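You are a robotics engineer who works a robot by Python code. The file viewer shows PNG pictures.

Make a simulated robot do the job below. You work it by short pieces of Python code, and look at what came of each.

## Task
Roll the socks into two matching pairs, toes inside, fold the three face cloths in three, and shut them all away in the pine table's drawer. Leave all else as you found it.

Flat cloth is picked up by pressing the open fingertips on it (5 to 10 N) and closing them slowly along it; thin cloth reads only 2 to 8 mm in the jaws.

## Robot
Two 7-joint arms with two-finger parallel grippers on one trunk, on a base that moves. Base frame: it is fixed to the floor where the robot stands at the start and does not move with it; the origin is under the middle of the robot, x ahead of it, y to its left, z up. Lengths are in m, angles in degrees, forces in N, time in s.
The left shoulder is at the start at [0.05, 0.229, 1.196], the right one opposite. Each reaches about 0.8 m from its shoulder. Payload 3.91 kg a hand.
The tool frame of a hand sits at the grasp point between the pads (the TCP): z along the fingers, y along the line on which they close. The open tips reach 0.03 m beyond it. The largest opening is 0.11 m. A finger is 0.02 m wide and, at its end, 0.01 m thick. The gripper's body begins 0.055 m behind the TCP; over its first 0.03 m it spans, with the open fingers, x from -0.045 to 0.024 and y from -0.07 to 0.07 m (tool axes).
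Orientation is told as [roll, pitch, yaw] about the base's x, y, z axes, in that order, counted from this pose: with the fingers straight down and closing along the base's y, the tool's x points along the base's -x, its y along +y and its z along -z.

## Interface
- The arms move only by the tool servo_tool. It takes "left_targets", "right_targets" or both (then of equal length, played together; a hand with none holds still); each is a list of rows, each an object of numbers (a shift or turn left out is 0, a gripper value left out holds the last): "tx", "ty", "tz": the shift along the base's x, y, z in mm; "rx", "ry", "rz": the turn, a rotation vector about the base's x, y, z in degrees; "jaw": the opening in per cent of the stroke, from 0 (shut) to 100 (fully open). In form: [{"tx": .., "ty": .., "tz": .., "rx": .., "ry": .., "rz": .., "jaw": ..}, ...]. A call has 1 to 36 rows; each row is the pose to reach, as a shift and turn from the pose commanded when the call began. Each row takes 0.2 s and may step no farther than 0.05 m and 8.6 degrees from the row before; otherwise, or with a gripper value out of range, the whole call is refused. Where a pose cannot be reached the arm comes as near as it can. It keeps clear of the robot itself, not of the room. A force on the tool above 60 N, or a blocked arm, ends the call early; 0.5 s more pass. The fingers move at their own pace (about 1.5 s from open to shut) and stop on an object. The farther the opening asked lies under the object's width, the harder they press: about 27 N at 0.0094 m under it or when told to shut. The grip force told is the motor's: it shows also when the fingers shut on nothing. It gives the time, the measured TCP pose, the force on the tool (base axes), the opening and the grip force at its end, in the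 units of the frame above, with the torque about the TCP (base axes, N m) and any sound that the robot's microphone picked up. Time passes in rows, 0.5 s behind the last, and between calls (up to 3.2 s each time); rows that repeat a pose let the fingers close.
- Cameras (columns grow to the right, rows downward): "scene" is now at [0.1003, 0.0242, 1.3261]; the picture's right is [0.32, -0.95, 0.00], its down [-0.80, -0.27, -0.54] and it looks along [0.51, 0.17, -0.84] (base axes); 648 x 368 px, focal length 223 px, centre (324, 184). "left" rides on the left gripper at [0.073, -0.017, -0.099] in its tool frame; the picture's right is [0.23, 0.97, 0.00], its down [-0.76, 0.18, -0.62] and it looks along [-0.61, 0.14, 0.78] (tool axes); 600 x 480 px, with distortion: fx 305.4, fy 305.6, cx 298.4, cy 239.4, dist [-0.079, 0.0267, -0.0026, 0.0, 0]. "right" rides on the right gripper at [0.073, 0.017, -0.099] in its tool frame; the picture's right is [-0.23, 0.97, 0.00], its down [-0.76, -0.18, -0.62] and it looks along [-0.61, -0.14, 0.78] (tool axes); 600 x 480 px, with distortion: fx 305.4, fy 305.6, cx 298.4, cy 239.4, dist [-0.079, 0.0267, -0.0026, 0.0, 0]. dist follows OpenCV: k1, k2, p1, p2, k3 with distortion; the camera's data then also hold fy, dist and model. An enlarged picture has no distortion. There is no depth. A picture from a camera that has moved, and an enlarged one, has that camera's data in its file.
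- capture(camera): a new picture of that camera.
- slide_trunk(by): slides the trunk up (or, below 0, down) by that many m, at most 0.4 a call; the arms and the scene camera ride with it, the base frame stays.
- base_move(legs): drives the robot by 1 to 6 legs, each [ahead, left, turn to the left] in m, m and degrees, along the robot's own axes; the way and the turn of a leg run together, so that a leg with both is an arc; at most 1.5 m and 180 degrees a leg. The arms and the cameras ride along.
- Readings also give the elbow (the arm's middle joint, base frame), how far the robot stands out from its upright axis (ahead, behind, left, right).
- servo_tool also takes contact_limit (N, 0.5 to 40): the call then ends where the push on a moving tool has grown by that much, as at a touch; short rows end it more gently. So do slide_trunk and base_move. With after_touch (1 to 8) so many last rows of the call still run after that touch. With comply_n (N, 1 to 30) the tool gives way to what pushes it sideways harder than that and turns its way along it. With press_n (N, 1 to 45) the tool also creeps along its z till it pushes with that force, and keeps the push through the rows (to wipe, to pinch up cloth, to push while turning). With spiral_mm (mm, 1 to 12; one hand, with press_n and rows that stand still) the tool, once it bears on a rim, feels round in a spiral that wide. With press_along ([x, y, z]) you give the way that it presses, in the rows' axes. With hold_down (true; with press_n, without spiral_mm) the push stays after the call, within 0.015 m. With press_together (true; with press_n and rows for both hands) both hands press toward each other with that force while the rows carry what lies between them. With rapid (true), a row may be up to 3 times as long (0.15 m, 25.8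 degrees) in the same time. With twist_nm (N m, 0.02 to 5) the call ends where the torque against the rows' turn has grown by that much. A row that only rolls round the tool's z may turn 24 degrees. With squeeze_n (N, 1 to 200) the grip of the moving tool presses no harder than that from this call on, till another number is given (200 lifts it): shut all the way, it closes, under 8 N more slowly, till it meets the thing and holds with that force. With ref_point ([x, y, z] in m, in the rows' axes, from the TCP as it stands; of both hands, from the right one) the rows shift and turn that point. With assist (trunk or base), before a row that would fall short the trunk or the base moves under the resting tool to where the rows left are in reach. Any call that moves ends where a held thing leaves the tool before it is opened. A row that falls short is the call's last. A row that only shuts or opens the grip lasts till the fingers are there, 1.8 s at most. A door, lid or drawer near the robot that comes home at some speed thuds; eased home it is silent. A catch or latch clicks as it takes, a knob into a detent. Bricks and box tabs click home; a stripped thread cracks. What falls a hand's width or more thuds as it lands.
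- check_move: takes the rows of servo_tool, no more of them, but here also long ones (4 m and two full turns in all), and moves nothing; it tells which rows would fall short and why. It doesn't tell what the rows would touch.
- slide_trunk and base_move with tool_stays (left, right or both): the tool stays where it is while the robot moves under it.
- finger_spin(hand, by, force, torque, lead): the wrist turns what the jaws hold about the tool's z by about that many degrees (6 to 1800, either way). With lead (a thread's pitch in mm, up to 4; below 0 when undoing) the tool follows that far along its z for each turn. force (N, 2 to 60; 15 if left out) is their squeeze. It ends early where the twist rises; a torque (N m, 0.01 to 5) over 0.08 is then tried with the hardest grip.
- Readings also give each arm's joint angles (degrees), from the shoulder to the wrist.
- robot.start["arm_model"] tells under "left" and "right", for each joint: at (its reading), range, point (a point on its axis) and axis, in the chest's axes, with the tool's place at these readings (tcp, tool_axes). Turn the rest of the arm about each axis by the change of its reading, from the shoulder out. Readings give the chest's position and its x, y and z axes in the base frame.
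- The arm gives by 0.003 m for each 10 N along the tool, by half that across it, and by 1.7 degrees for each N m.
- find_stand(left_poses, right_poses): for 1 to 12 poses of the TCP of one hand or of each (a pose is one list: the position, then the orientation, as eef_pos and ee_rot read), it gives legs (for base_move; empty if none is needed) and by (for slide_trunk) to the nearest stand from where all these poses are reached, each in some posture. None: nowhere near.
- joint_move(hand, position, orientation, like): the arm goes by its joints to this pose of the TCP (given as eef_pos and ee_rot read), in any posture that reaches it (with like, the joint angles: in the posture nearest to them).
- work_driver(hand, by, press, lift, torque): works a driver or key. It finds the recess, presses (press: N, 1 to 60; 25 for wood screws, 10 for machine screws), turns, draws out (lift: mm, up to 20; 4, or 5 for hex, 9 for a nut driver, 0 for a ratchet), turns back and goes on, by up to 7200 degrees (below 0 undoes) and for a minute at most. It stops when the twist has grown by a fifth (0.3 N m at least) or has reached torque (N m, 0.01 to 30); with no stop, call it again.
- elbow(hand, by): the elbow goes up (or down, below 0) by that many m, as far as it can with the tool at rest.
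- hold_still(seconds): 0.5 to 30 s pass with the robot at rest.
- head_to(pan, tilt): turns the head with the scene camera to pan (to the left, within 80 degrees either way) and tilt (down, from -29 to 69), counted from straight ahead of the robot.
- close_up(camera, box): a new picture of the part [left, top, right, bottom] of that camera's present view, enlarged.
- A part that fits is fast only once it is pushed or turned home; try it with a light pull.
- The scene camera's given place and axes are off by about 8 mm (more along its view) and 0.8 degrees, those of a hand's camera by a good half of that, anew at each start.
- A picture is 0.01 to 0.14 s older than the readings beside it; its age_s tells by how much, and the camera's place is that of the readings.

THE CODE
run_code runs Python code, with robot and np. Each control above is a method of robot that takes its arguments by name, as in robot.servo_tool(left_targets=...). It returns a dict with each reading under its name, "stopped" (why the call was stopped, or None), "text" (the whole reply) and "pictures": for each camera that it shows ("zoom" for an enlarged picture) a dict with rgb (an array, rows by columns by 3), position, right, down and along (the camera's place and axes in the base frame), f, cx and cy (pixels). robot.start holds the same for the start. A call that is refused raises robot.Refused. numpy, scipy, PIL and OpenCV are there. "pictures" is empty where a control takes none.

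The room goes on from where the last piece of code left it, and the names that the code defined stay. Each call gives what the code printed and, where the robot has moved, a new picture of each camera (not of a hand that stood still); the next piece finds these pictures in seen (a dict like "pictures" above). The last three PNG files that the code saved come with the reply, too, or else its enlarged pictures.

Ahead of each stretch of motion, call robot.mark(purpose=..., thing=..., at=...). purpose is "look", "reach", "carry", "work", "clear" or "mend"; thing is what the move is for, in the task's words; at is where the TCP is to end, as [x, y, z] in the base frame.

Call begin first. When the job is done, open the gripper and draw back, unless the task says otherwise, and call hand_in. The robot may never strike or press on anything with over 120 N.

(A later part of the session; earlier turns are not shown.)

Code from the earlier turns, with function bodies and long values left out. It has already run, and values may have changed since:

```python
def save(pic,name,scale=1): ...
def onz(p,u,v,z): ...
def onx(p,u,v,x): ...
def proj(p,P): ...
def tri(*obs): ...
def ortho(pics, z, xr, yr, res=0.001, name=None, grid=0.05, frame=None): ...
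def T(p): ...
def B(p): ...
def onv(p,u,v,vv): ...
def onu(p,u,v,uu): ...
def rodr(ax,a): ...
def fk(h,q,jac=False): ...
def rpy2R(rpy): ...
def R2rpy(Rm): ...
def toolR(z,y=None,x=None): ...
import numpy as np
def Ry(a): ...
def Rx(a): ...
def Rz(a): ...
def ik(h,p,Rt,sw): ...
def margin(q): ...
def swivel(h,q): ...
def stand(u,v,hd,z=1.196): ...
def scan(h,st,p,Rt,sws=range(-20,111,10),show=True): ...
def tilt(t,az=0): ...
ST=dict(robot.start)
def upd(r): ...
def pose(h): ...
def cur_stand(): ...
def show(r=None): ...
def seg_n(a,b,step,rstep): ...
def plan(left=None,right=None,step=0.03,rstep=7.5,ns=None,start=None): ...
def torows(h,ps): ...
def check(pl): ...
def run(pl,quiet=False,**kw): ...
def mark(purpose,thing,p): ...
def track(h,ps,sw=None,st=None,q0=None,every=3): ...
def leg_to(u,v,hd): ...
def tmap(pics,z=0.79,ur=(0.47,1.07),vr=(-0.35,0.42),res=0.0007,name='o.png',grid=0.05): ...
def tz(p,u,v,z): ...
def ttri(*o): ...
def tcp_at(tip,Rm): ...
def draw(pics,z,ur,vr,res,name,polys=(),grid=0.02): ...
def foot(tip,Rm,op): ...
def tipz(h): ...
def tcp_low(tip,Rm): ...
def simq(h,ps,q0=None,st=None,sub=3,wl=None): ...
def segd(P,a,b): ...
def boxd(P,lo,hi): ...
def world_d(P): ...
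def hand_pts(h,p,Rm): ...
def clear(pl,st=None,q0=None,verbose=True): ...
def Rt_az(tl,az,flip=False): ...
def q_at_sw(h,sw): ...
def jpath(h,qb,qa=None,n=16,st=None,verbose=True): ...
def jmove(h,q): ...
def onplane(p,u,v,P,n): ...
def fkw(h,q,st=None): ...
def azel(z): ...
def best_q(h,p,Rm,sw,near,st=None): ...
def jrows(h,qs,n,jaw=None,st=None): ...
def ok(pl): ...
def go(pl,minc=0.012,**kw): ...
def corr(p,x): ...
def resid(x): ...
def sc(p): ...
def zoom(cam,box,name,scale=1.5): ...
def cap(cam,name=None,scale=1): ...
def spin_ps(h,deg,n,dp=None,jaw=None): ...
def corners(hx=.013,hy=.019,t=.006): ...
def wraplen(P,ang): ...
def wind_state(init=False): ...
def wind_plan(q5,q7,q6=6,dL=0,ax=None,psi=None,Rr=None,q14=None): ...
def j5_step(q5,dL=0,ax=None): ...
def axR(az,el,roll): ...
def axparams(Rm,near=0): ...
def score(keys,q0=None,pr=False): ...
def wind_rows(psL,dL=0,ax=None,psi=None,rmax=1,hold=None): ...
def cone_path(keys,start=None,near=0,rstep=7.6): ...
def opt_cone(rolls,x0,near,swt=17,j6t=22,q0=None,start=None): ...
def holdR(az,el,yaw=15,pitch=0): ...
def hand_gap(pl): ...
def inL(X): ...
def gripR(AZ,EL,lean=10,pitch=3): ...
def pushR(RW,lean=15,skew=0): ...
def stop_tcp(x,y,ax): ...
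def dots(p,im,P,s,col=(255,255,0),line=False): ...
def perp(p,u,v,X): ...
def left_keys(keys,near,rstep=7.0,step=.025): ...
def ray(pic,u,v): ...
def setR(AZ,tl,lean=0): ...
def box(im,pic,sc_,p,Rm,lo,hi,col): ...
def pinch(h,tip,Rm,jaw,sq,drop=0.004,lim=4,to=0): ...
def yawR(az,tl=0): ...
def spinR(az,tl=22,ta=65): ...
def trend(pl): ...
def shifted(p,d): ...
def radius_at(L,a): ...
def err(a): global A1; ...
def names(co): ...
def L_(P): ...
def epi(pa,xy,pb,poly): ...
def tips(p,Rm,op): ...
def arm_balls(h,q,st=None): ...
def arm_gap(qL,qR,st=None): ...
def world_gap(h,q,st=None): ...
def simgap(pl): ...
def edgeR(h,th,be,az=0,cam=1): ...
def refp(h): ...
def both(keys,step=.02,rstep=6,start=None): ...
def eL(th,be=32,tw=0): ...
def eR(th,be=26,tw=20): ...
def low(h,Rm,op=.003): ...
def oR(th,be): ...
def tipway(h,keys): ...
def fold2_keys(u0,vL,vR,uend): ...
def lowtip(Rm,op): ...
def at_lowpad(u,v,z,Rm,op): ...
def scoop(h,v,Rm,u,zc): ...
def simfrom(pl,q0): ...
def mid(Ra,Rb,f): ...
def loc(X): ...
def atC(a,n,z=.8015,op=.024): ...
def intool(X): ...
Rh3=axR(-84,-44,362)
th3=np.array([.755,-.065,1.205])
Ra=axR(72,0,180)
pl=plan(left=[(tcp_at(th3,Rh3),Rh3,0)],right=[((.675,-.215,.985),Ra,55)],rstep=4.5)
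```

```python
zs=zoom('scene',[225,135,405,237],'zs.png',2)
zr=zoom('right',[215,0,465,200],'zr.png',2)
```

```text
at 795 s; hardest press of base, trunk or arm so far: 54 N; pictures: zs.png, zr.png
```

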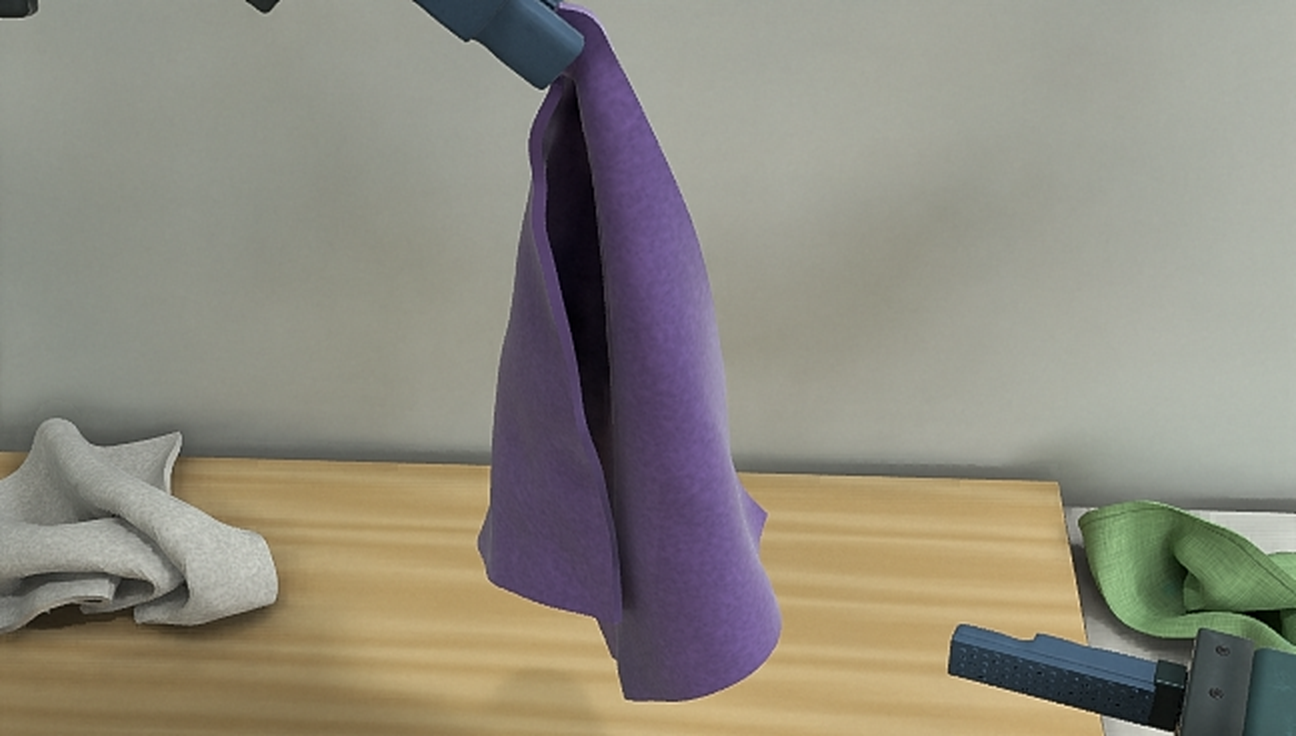

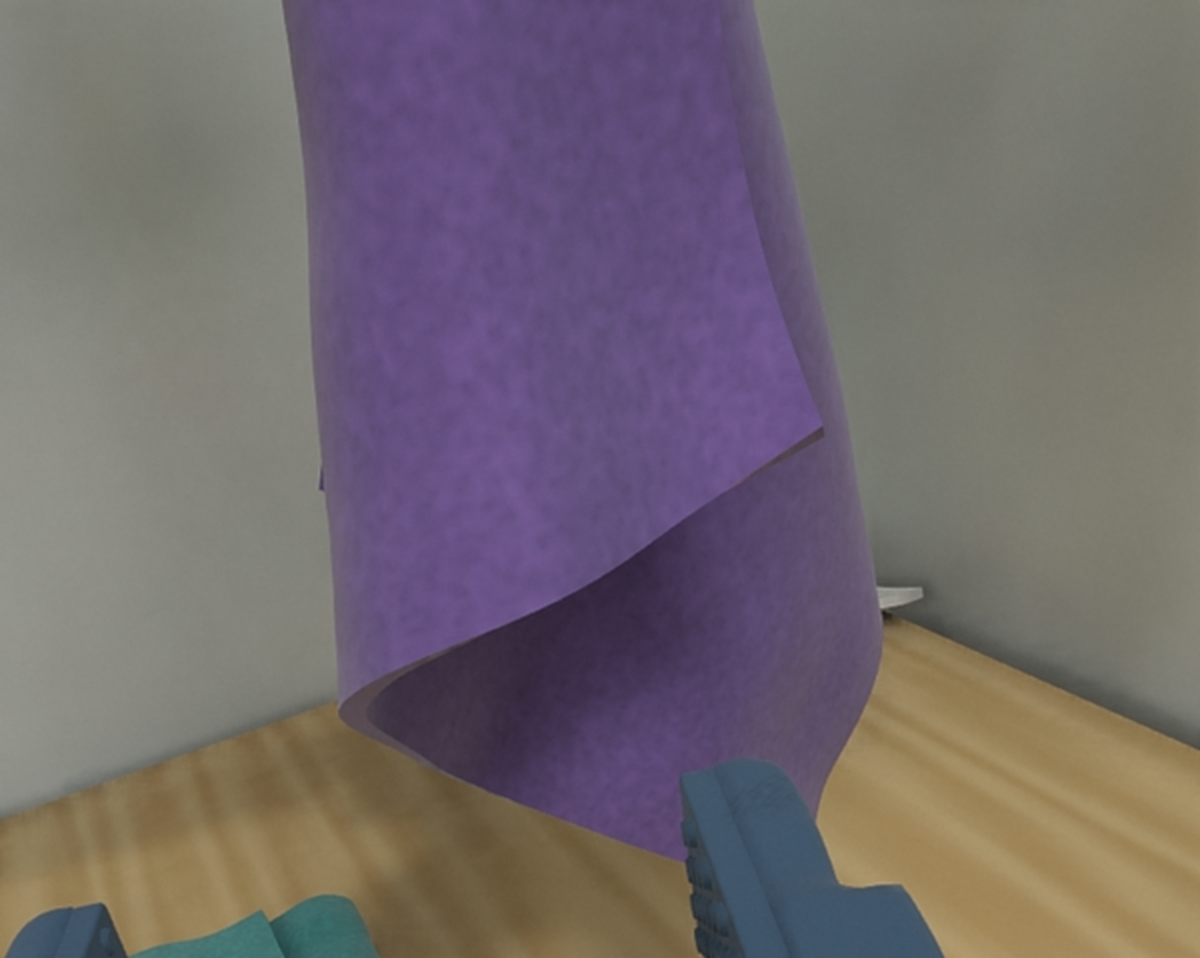

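```python
pL,RL=pose('left'); tipL=pL+.03*RL[:,2]; print('tip',tipL)
zs2=zoom('scene',[266,186,356,237],'zs2.png',2)
zl=zoom('left',[215,0,455,192],'zl.png',1.5)
es=np.array([(562,80),(535,130),(540,230),(565,320),(585,420),(605,480),(616,560),(621,620),(620,665)])/2
print('P3',epi(zr,(320/2,490/2),zs,es))
print('P4',ttri((zr,823/2,430/2),(zs,767/2,515/2)))
print('lobe',epi(zr,(340/2,712/2),zs,np.array([(625,697),(680,700),(740,683),(778,640)])/2))
```

```text
tip [ 0.7552 -0.065   1.2052]
P3 (array([ 0.711 , -0.0718,  1.0031]), np.float64(0.0001))
P4 (array([ 0.7674, -0.1273,  0.9994]), np.float64(0.0045))
lobe (array([ 0.6951, -0.1235,  0.986 ]), np.float64(0.0))
at 795 s; hardest press of base, trunk or arm so far: 54 N; pictures: zs2.png, zl.png
```

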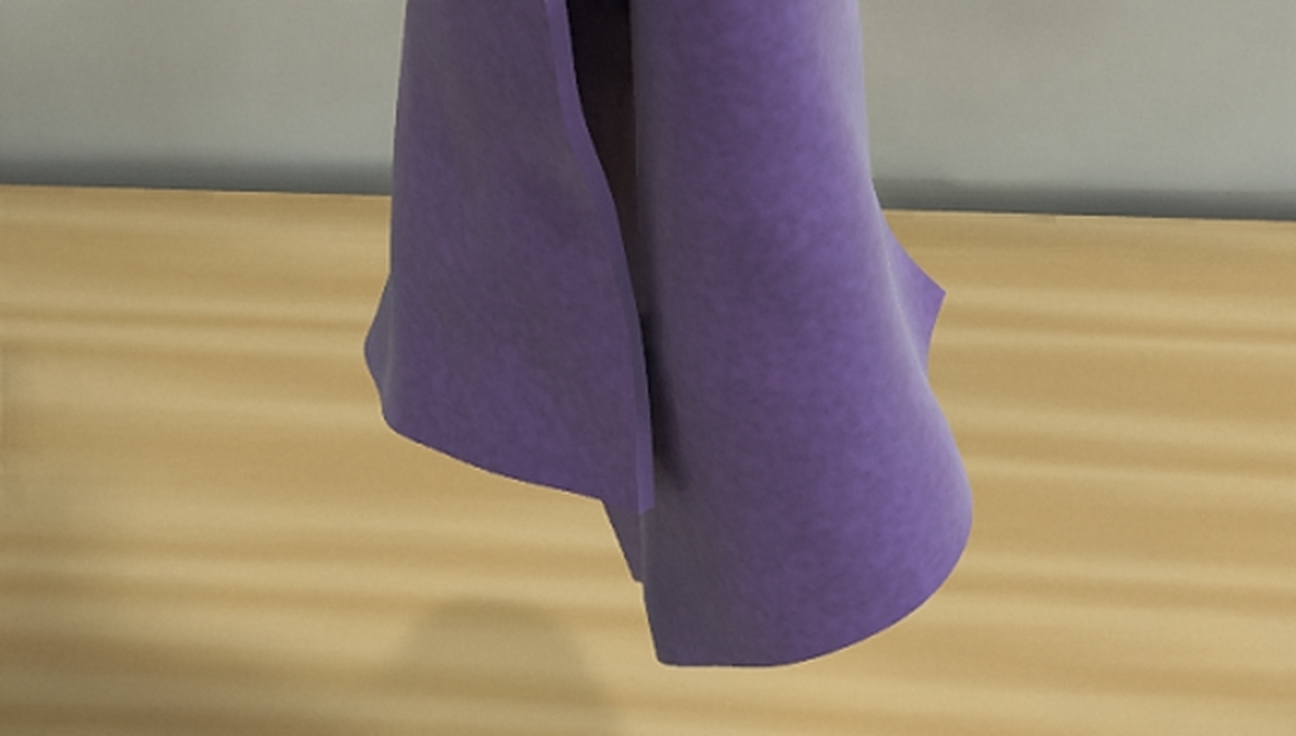

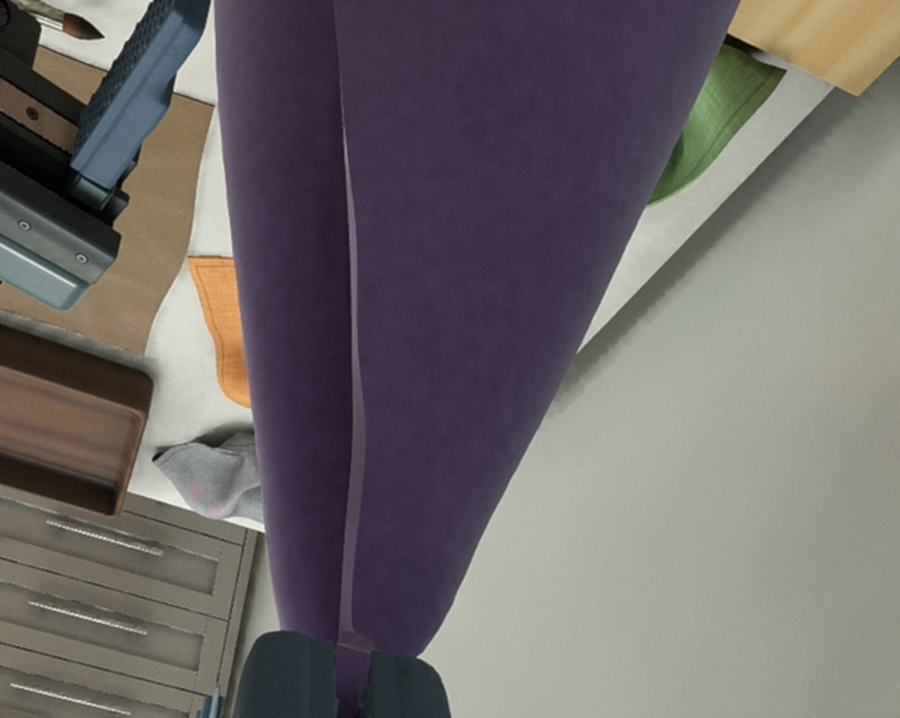

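```python
Ra=axR(28,-4,180)
pl=plan(right=[((.635,-.17,1.03),axR(52,-2,180),48),((.635,-.095,1.085),Ra,40)])
simgap(pl)
r=go(pl)
```

```text
right clear (0.147, 'fore', 'white', 0) margin 16 err 0.001 end q [  61   37 -101  127  -34  -77  -83] E [ 0.53 -0.47  1.15]
  arm gap 0.172 at 6
  right clear (0.147, 'fore', 'white', 0) margin 16 err 0.001 end q [  61   37 -101  127  -34  -77  -83] E [ 0.53 -0.47  1.15]
7 rows; every row is in reach
left p [ 0.7527 -0.0439  1.2263] z [ 0.08 -0.71 -0.7 ] x [-0.11  0.69 -0.72] open 0.0029 grip 15.7 F [-0.6 -0.6 -1.6] q [ 75   8 -38  62  86 -93 -45] E [0.493 0.187 1.212] sw 39
right p [ 0.6361 -0.0956  1.0856] z [ 0.88  0.47 -0.07] x [0.06 0.03 1.  ] open 0.0429 grip 0.2 F [-2.   1.7 -1.8] q [  60   37 -100  127  -34  -76  -84] E [ 0.529 -0.476  1.144] sw 80
t 796.7 chest [ 0.1909 -0.1306  1.2774] hd [0.2177, -0.0772, 25.6] out [0.63, 0.3, 0.33, 0.46]
  > right joints allow a turn about the tool's z of: [260.0, -130.0]
  > hardest press of base, trunk or arm so far: 54 N
  > stops so far: 1
at 797 s; hardest press of base, trunk or arm so far: 54 N; pictures: scene, right
```

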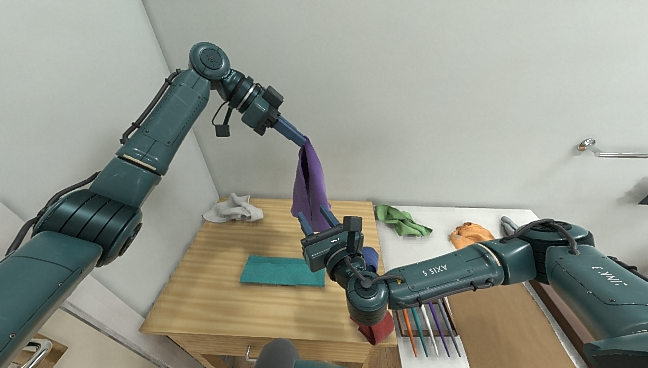

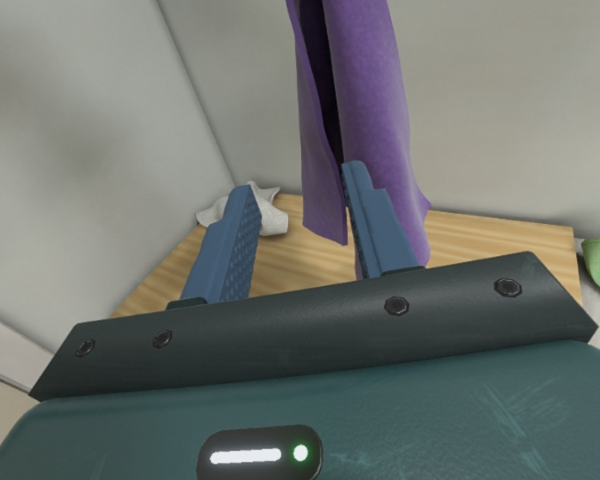

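```python
zr=zoom('right',[170,0,495,260],'zr.png',2)
zs=zoom('scene',[225,135,405,237],'zs.png',2)
```

```text
at 797 s; hardest press of base, trunk or arm so far: 54 N; pictures: zr.png, zs.png
```

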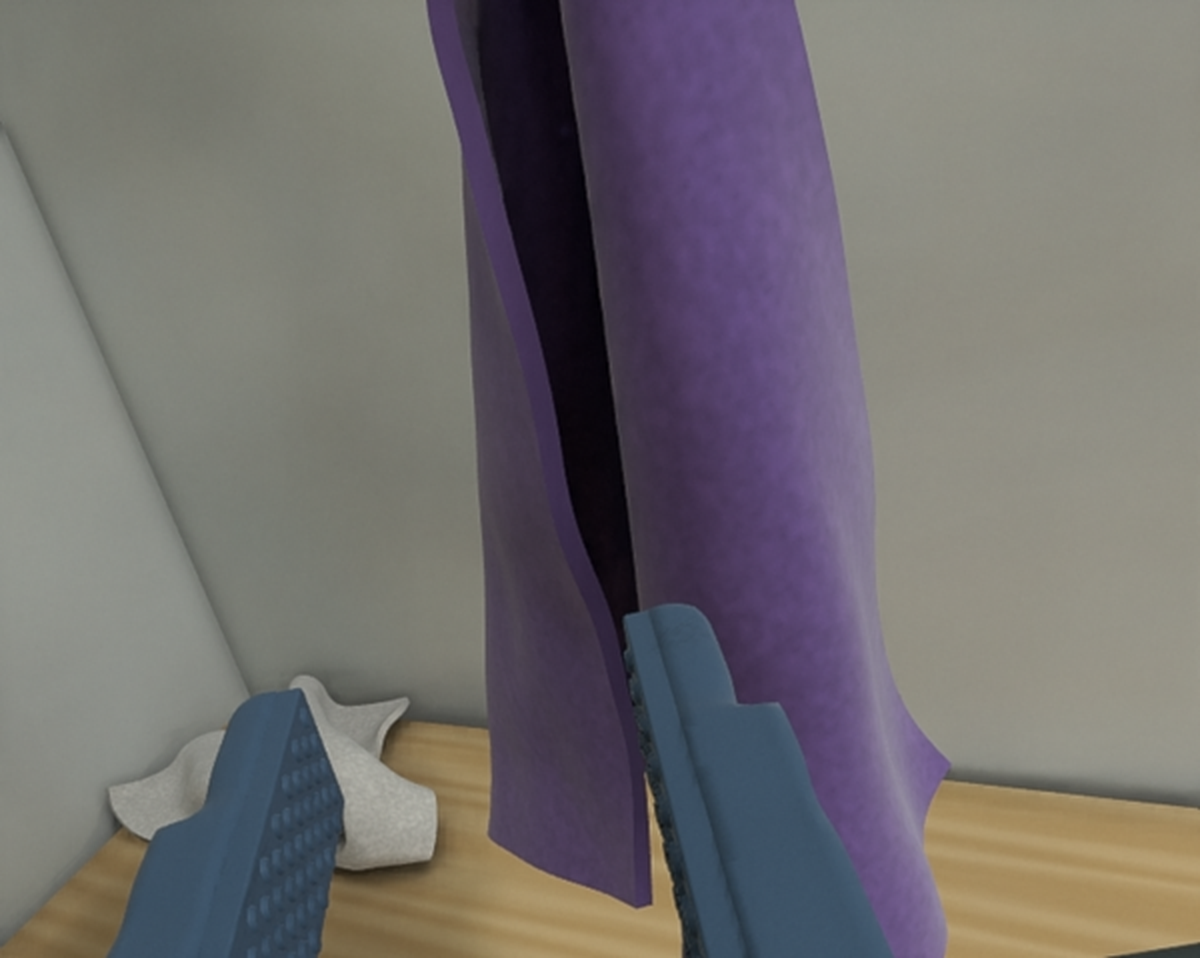

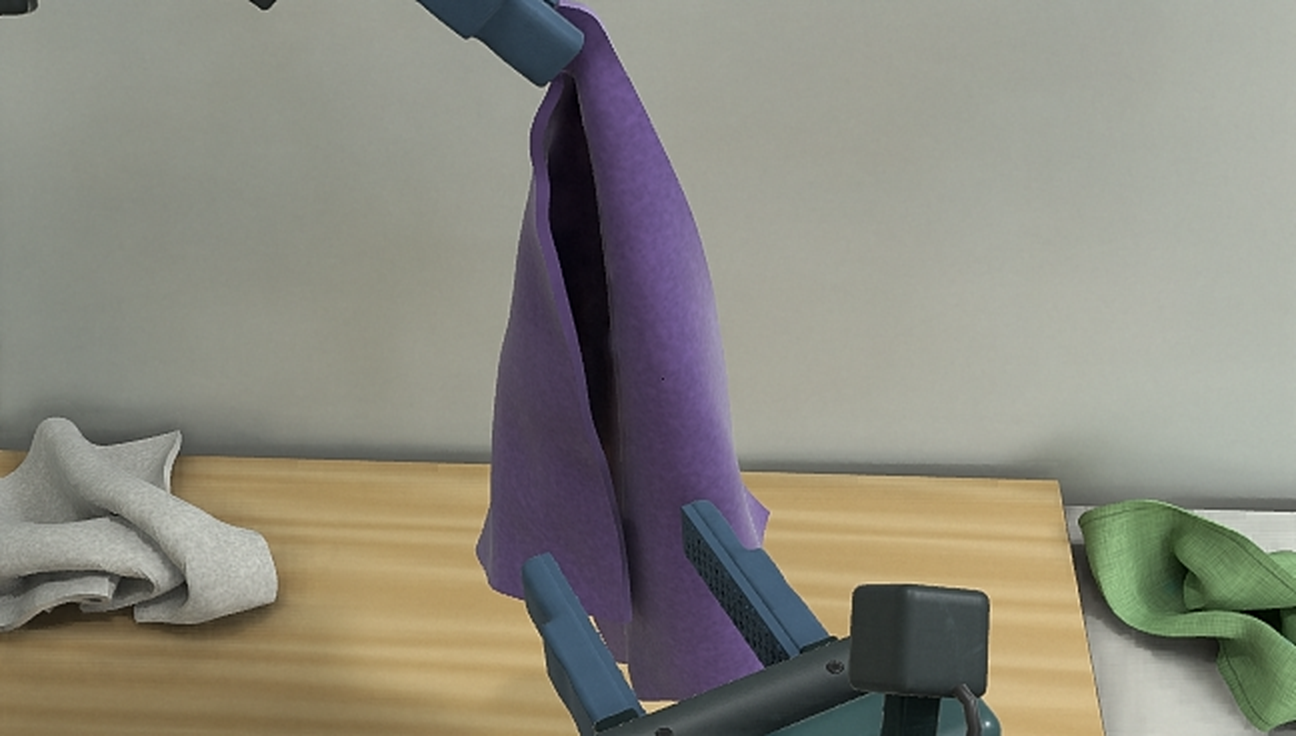

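```python
print('P3',ttri((zr,643/2,906/2),(zs,630/2,622/2)),'cam',T(zr['position']).round(3))
print('P3 at z1.003',tz(zr,643/2,906/2,1.003).round(4),'at u .711',onplane(zr,643/2,906/2,(.711,0,0),(1,0,0)).round(4))
print('P4',ttri((zr,949/2,766/2),(zs,768/2,512/2)))
print('flap left fold',ttri((zr,490/2,835/2),(zs,492/2,587/2)))
es=np.array([(558,85),(537,140),(544,230),(567,320),(585,410),(605,470),(620,550),(628,622)])/2
for xy in [(440,10),(475,150),(520,310),(555,460),(575,550),(610,640),(635,750)]:
    X,e=epi(zr,np.array(xy)/2,zs,es); print(xy,X,e)
# edge assumed on the line from the grip to the corner
a=np.array([.745,-.05,1.19]); b=np.array([.711,-.072,1.003])
n=np.array([np.cos(np.radians(28)),np.sin(np.radians(28)),0]); n2=n-(b-a)*((b-a)@n)/((b-a)@(b-a))
for (x1,x2,y) in [(458,562,10),(490,583,150),(533,603,310),(565,622,460),(587,632,550),(620,642,640),(648,660,780)]:
    A_=onplane(zr,x1/2,y/2,b,n2); B_=onplane(zr,x2/2,y/2,b,n2); print(y,A_.round(4),B_.round(4),'gap %.1f'%(np.linalg.norm(A_-B_)*1e3))
```

```text
P3 (array([ 0.7121, -0.0757,  0.9927]), np.float64(0.0035)) cam [ 0.562 -0.155  1.165]
P3 at z1.003 [ 0.7076 -0.0794  1.003 ] at u .711 [ 0.711  -0.0776  0.9992]
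P4 (array([ 0.7572, -0.1286,  1.0068]), np.float64(0.0028))
flap left fold (array([ 0.7415, -0.0179,  0.9775]), np.float64(0.0033))
(440, 10) [ 0.7533 -0.0469  1.1533] 0.0001
(475, 150) [ 0.7554 -0.0471  1.1336] 0.0001
(520, 310) [ 0.7527 -0.0516  1.1083] 0.0001
(555, 460) [ 0.7474 -0.0561  1.0822] 0.0002
(575, 550) [ 0.745  -0.0584  1.0646] 0.0
(610, 640) [ 0.7456 -0.0626  1.0433] 0.0
(635, 750) [ 0.7403 -0.0672  1.0184] 0.0003
10 [ 0.74   -0.0574  1.1536] [ 0.7463 -0.0709  1.1502] gap 15.3
150 [ 0.7372 -0.06    1.1363] [ 0.7431 -0.0727  1.1331] gap 14.4
310 [ 0.7339 -0.0643  1.1138] [ 0.7387 -0.0745  1.1113] gap 11.5
460 [ 0.7299 -0.0675  1.0901] [ 0.734  -0.0764  1.088 ] gap 10.0
550 [ 0.7274 -0.0701  1.0743] [ 0.7308 -0.0774  1.0726] gap 8.2
640 [ 0.7256 -0.0748  1.0567] [ 0.7273 -0.0785  1.0558] gap 4.2
780 [ 0.7204 -0.0787  1.027 ] [ 0.7214 -0.0809  1.0265] gap 2.4
at 797 s; hardest press of base, trunk or arm so far: 54 N; pictures: none, as the robot has not moved
```

```python
zl=zoom('left',[215,0,455,192],'zl.png',1.5)
zr=zoom('right',[170,0,495,260],'zr.png',2)
```

```text
at 797 s; hardest press of base, trunk or arm so far: 54 N; pictures: zl.png, zr.png
```

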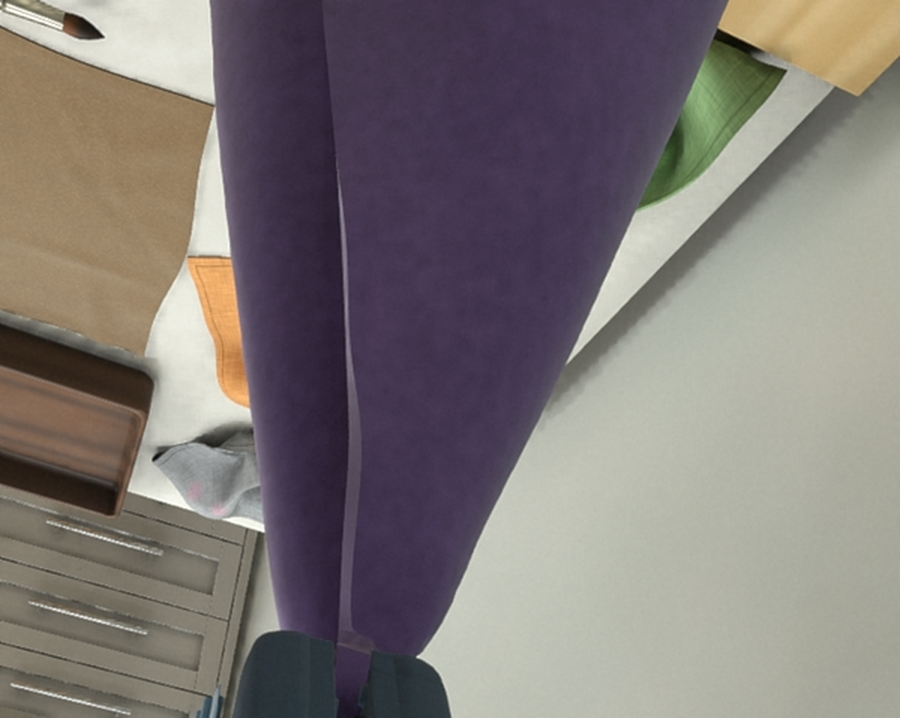

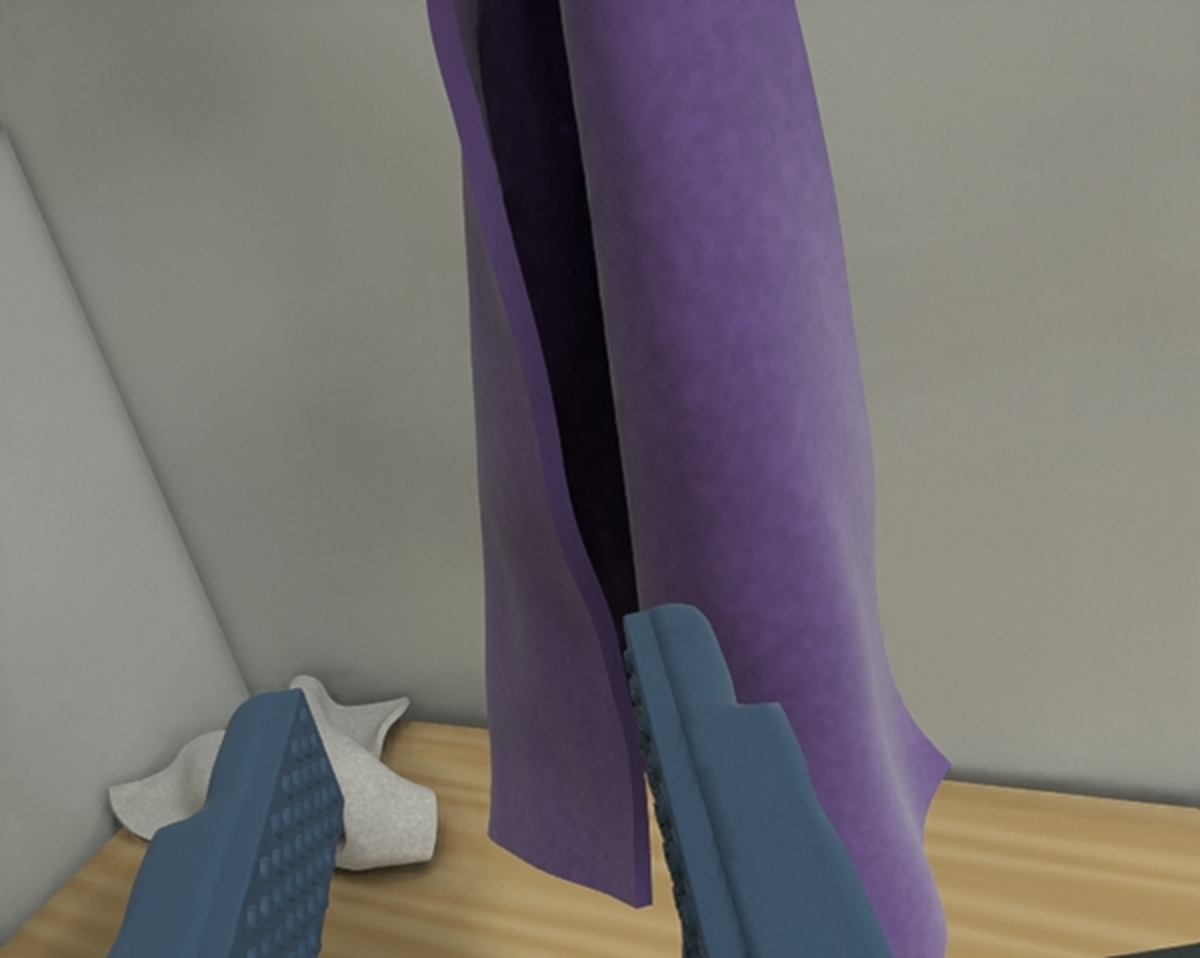

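```python
el_=np.array([(345,620),(352,500),(353,400),(346,300),(338,160),(330,80),(322,0)])/1.5
for xy in [(440,10),(475,150),(520,310),(540,400)]:
    X,e=epi(zr,np.array(xy)/2,zl,el_); print(xy,X,e)
pR,RR=pose('right'); o=ST['right_opening']/2
for s in (1,-1):
    P=pR+RR@np.array([.01,s*o,.03]); print(s,P.round(4),proj(zr,B(P))*2)
```

```text
(440, 10) [ 0.7449 -0.0517  1.1538] 0.0
(475, 150) [ 0.7415 -0.0549  1.1358] 0.0001
(520, 310) [ 0.737  -0.0603  1.1131] 0.0001
(540, 400) [ 0.7346 -0.0641  1.1008] 0.0023
1 [ 0.6732 -0.1     1.0936] [[613.6796 625.2697]]
-1 [ 0.6529 -0.0622  1.0935] [[297.7353 692.6092]]
at 797 s; hardest press of base, trunk or arm so far: 54 N; pictures: none, as the robot has not moved
```

```python
def padR(Q,Rm,op): return np.array(Q,float)-Rm@np.array([0,op/2,.03])
Ra=axR(33,-4,190); op=.033
print(np.round(Ra.T,2))
E1=onplane(zr,505/2,205/2,(.7405,-.057,1.13),n2); E2=onplane(zr,590/2,205/2,(.7405,-.057,1.13),n2); print(E1,E2)
Q=E1+Ra[:,1]*.0015
Rb=axR(38,-4,190)
pl=plan(right=[(padR(Q-Ra[:,2]*.02,Ra,op),Ra,30),(padR(Q+Ra[:,2]*.004,Ra,op),Ra,30),(padR(Q+Ra[:,2]*.004+axR(42,-4,190)[:,2]*.018,Rb,op),Rb,30)],step=.02,ns=[4,4,3])
simgap(pl)
r=go(pl)
```

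```text
[[-0.04  0.18  0.98]
 [ 0.55 -0.82  0.17]
 [ 0.84  0.54 -0.07]]
[ 0.7409 -0.0588  1.1278] [ 0.7466 -0.071   1.1248]
  right clear (0.251, 'body', 'table', 0) margin 18 err 0.001 end q [ 73  35 -98 113 -22 -52 -90] E [ 0.56 -0.46  1.2 ]
  arm gap 0.073 at 10
  right clear (0.251, 'body', 'table', 0) margin 18 err 0.001 end q [ 73  35 -98 113 -22 -52 -90] E [ 0.56 -0.46  1.2 ]
11 rows; every row is in reach
left p [ 0.7528 -0.0435  1.226 ] z [ 0.08 -0.71 -0.7 ] x [-0.11  0.69 -0.72] open 0.0029 grip 15.3 F [-0.5 -0.5 -1.6] q [ 75   8 -38  62  86 -93 -45] E [0.492 0.187 1.211] sw 39
right p [ 0.7244 -0.0513  1.1253] z [ 0.79  0.61 -0.07] x [-0.05  0.17  0.98] open 0.0325 grip 0.1 F [-2.1  1.7 -1.6] q [ 72  35 -96 112 -23 -52 -91] E [ 0.557 -0.462  1.194] sw 87
t 799.9 chest [ 0.1911 -0.1304  1.2773] hd [0.2177, -0.0772, 25.6] out [0.63, 0.3, 0.33, 0.45]
  > right joints allow a turn about the tool's z of: [240.0, -130.0]
  > hardest press of base, trunk or arm so far: 54 N
  > stops so far: 1
at 800 s; hardest press of base, trunk or arm so far: 54 N; pictures: scene, right
```

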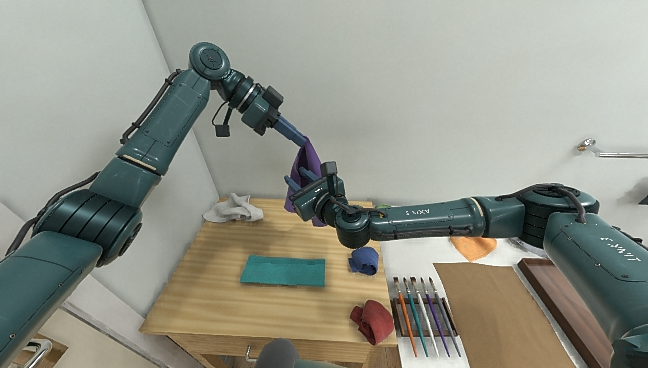

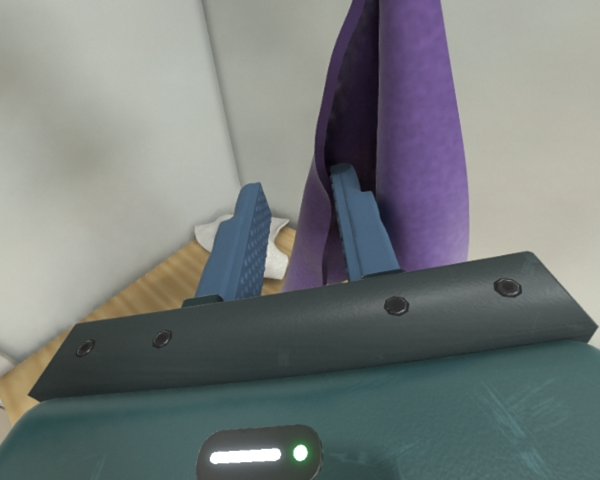

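```python
zr=zoom('right',[200,60,475,280],'zr.png',2)
zl=zoom('left',[215,0,455,192],'zl.png',1.5)
zs=zoom('scene',[255,135,365,197],'zs.png',2)
```

```text
at 804 s; hardest press of base, trunk or arm so far: 54 N; pictures: zr.png, zl.png, zs.png
```

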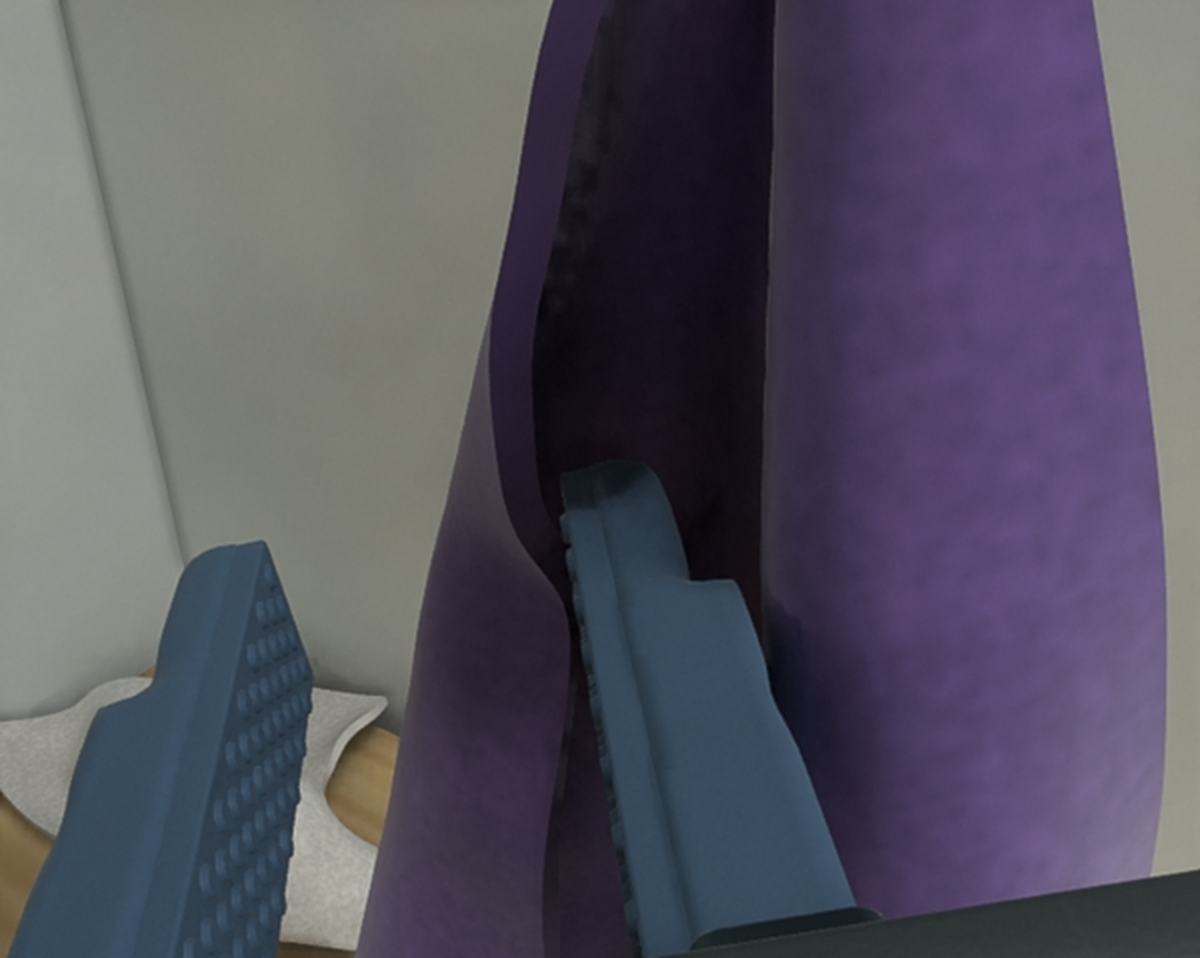

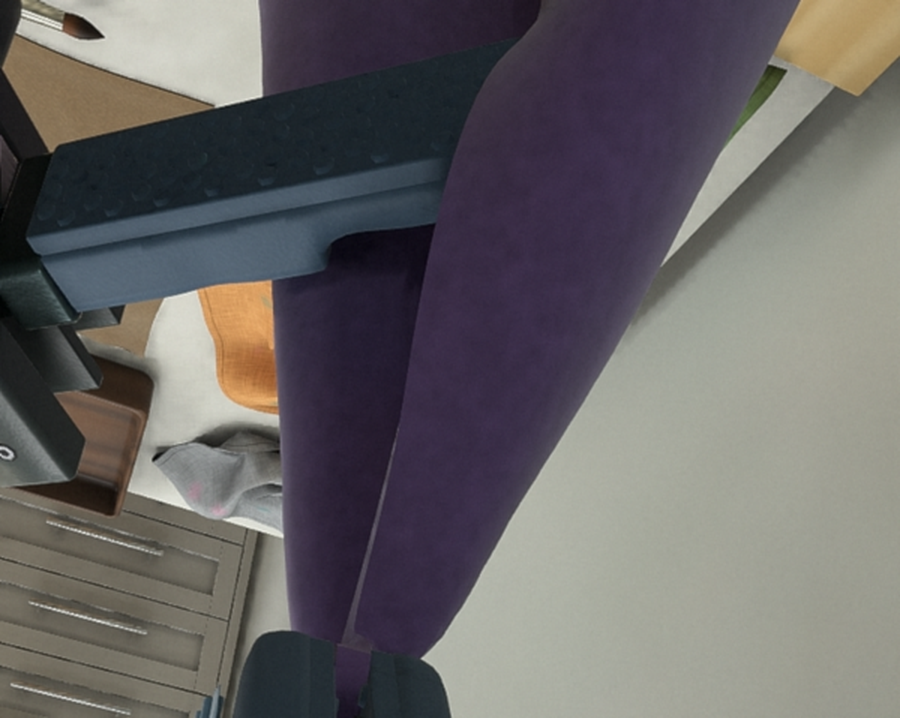

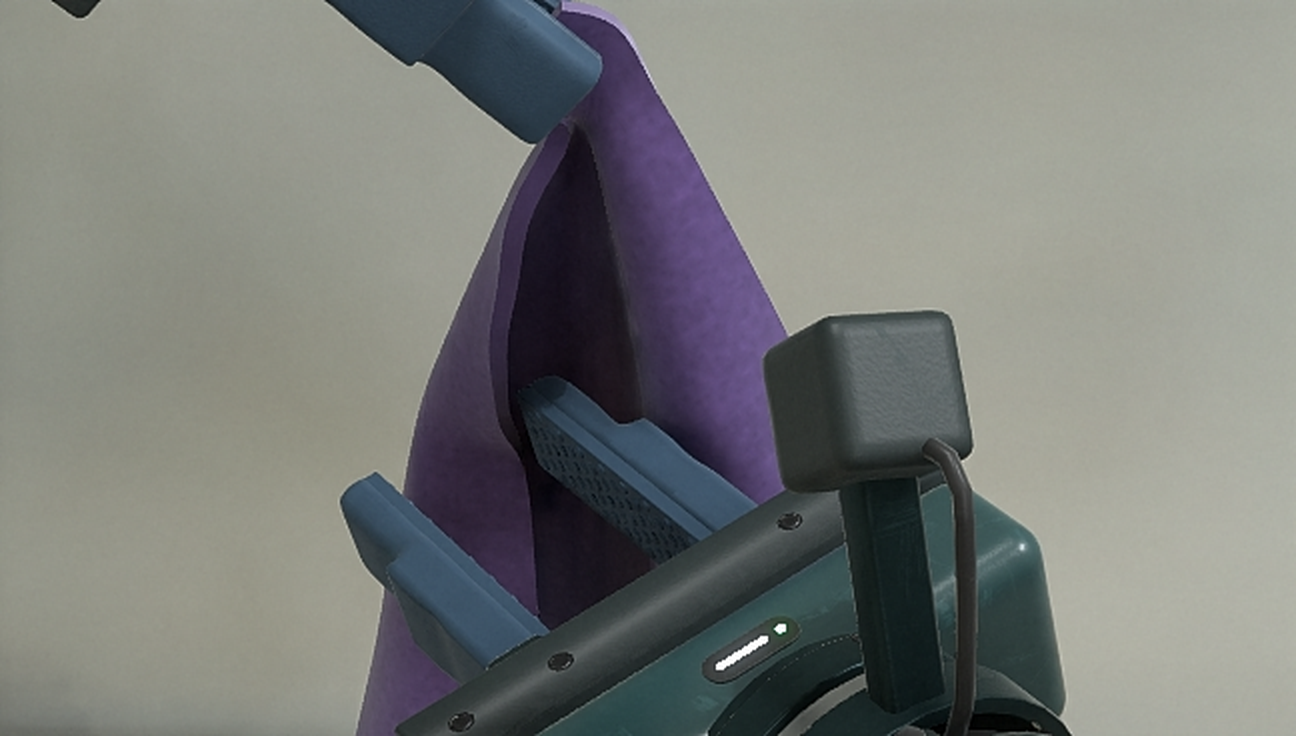

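```python
pR,RR=pose('right'); Qn=pR+RR@np.array([0,op/2,.03]); print(Qn)
Rc_=axR(22,-4,190)
Q2=Qn+RR[:,1]*.009+[0,0,.004]
pl=plan(right=[(padR(Q2,Rc_,op),Rc_,30)],ns=[4])
simgap(pl)
r=go(pl)
zr=zoom('right',[200,60,475,280],'zr.png',2)
zl=zoom('left',[215,0,455,192],'zl.png',1.5)
```

```text
[ 0.7582 -0.0458  1.1261]
  right clear (0.273, 'body', 'table', 0) margin 31 err 0.000 end q [ 71  26 -95 111 -18 -74 -95] E [ 0.57 -0.42  1.18]
  arm gap 0.055 at 3
  right clear (0.273, 'body', 'table', 0) margin 31 err 0.000 end q [ 71  26 -95 111 -18 -74 -95] E [ 0.57 -0.42  1.18]
4 rows; every row is in reach
left p [ 0.7528 -0.0435  1.2261] z [ 0.08 -0.71 -0.7 ] x [-0.11  0.69 -0.72] open 0.0029 grip 16.2 F [-0.7 -0.2 -1.7] q [ 75   8 -38  62  86 -93 -45] E [0.492 0.187 1.212] sw 39
right p [ 0.7299 -0.0488  1.1313] z [ 0.92  0.38 -0.07] x [0.   0.19 0.98] open 0.0325 grip 0.0 F [-1.9  1.7 -1.9] q [ 72  26 -95 111 -18 -74 -95] E [ 0.568 -0.418  1.186] sw 84
t 805.0 chest [ 0.191  -0.1302  1.2776] hd [0.2177, -0.0772, 25.6] out [0.63, 0.3, 0.33, 0.4]
  > right joints allow a turn about the tool's z of: [210.0, -130.0]
  > hardest press of base, trunk or arm so far: 54 N
  > stops so far: 1
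at 806 s; hardest press of base, trunk or arm so far: 54 N; pictures: scene, right, zr.png, zl.png
```

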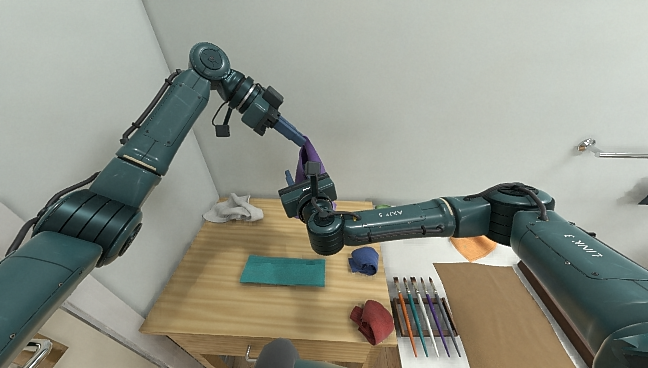

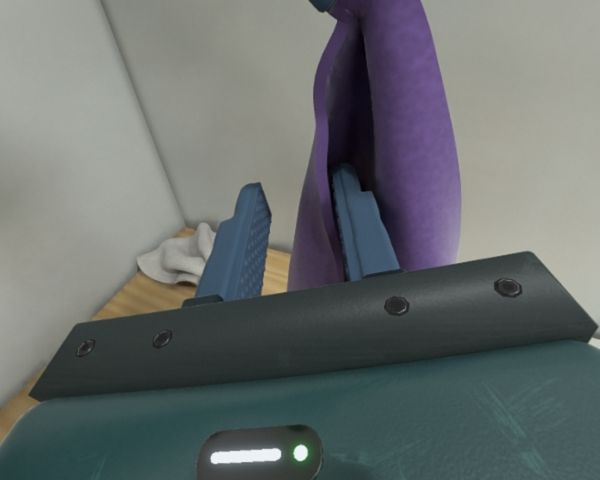

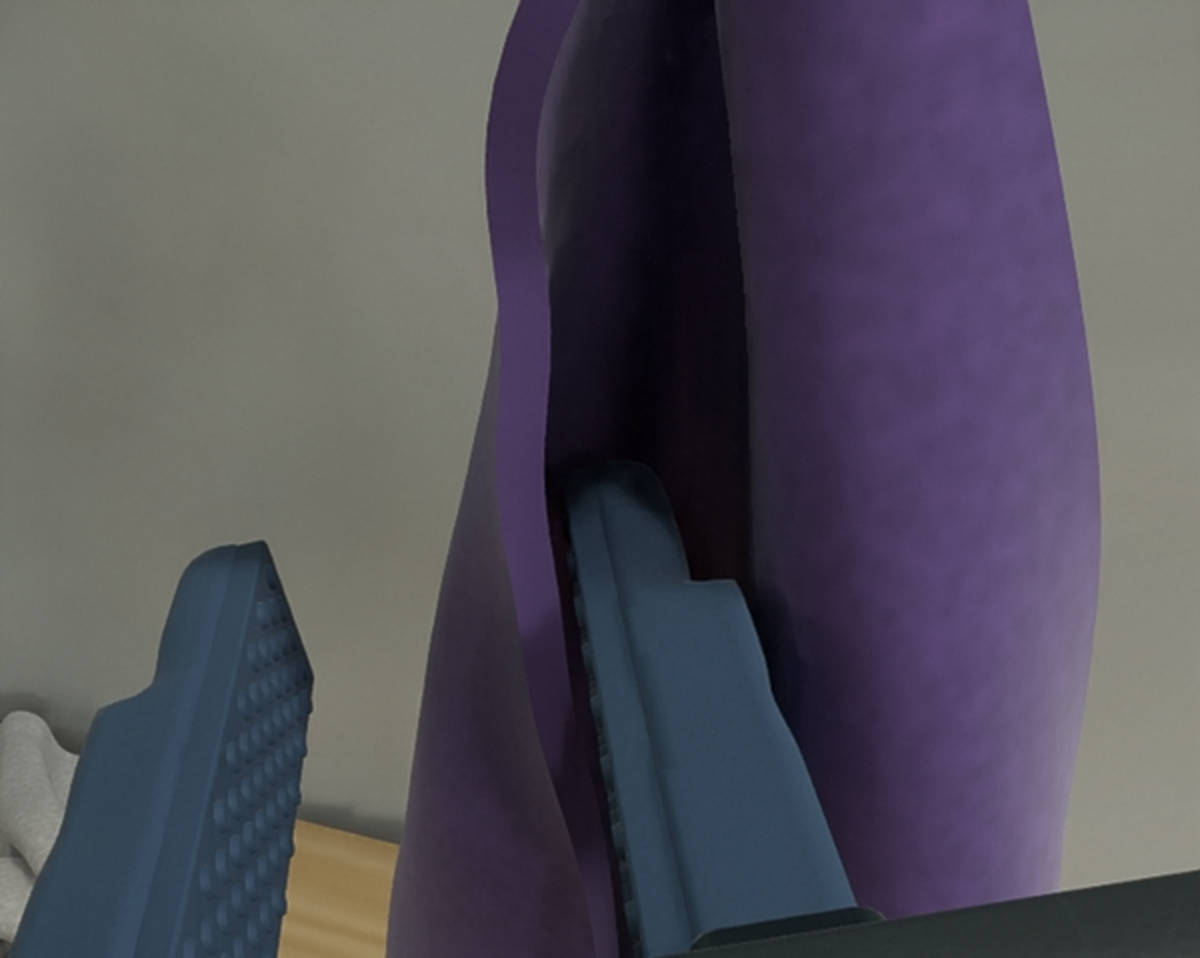

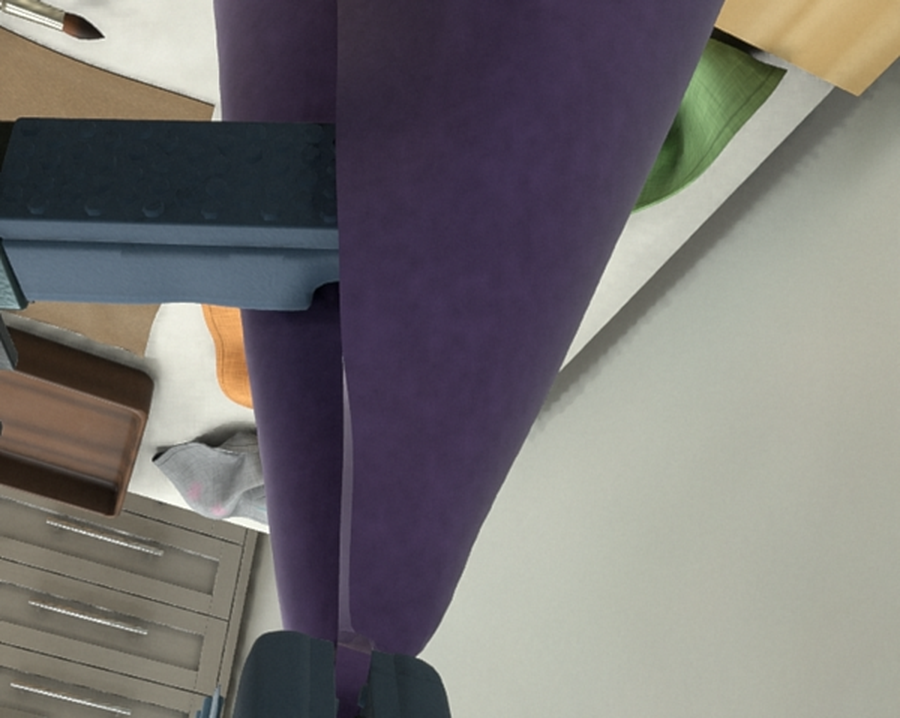

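```python
Rd_=axR(26,2,188)
Q3=np.array([.7455,-.0665,1.028])
pl=plan(right=[(padR(Q3,Rd_,op),Rd_,30)],step=.012)
simgap(pl)
r=go(pl)
zr=zoom('right',[200,60,475,280],'zr.png',2)
zs=zoom('scene',[255,160,385,234],'zs.png',2)
```

```text
right clear (0.162, 'fore', 'table', 9) margin 34 err 0.000 end q [  59   27 -104  101  -44  -69  -76] E [ 0.54 -0.43  1.13]
  arm gap 0.064 at 0
  right clear (0.162, 'fore', 'table', 9) margin 34 err 0.000 end q [  59   27 -104  101  -44  -69  -76] E [ 0.54 -0.43  1.13]
10 rows; every row is in reach
left p [ 0.7527 -0.0435  1.2261] z [ 0.08 -0.71 -0.7 ] x [-0.11  0.69 -0.72] open 0.0029 grip 15.7 F [-0.6 -0.2 -1.8] q [ 75   8 -38  62  86 -93 -45] E [0.492 0.187 1.212] sw 39
right p [ 0.7103 -0.064   1.0249] z [0.9  0.44 0.03] x [-0.09  0.11  0.99] open 0.0325 grip 0.0 F [-1.8  1.8 -1.7] q [  59   27 -104  101  -44  -70  -76] E [ 0.54  -0.427  1.129] sw 85
t 809.8 chest [ 0.1908 -0.1303  1.2787] hd [0.2177, -0.0772, 25.6] out [0.63, 0.3, 0.33, 0.42]
  > right joints allow a turn about the tool's z of: [310.0, -130.0]
  > hardest press of base, trunk or arm so far: 54 N
  > stops so far: 1
at 810 s; hardest press of base, trunk or arm so far: 54 N; pictures: scene, right, zr.png, zs.png
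```

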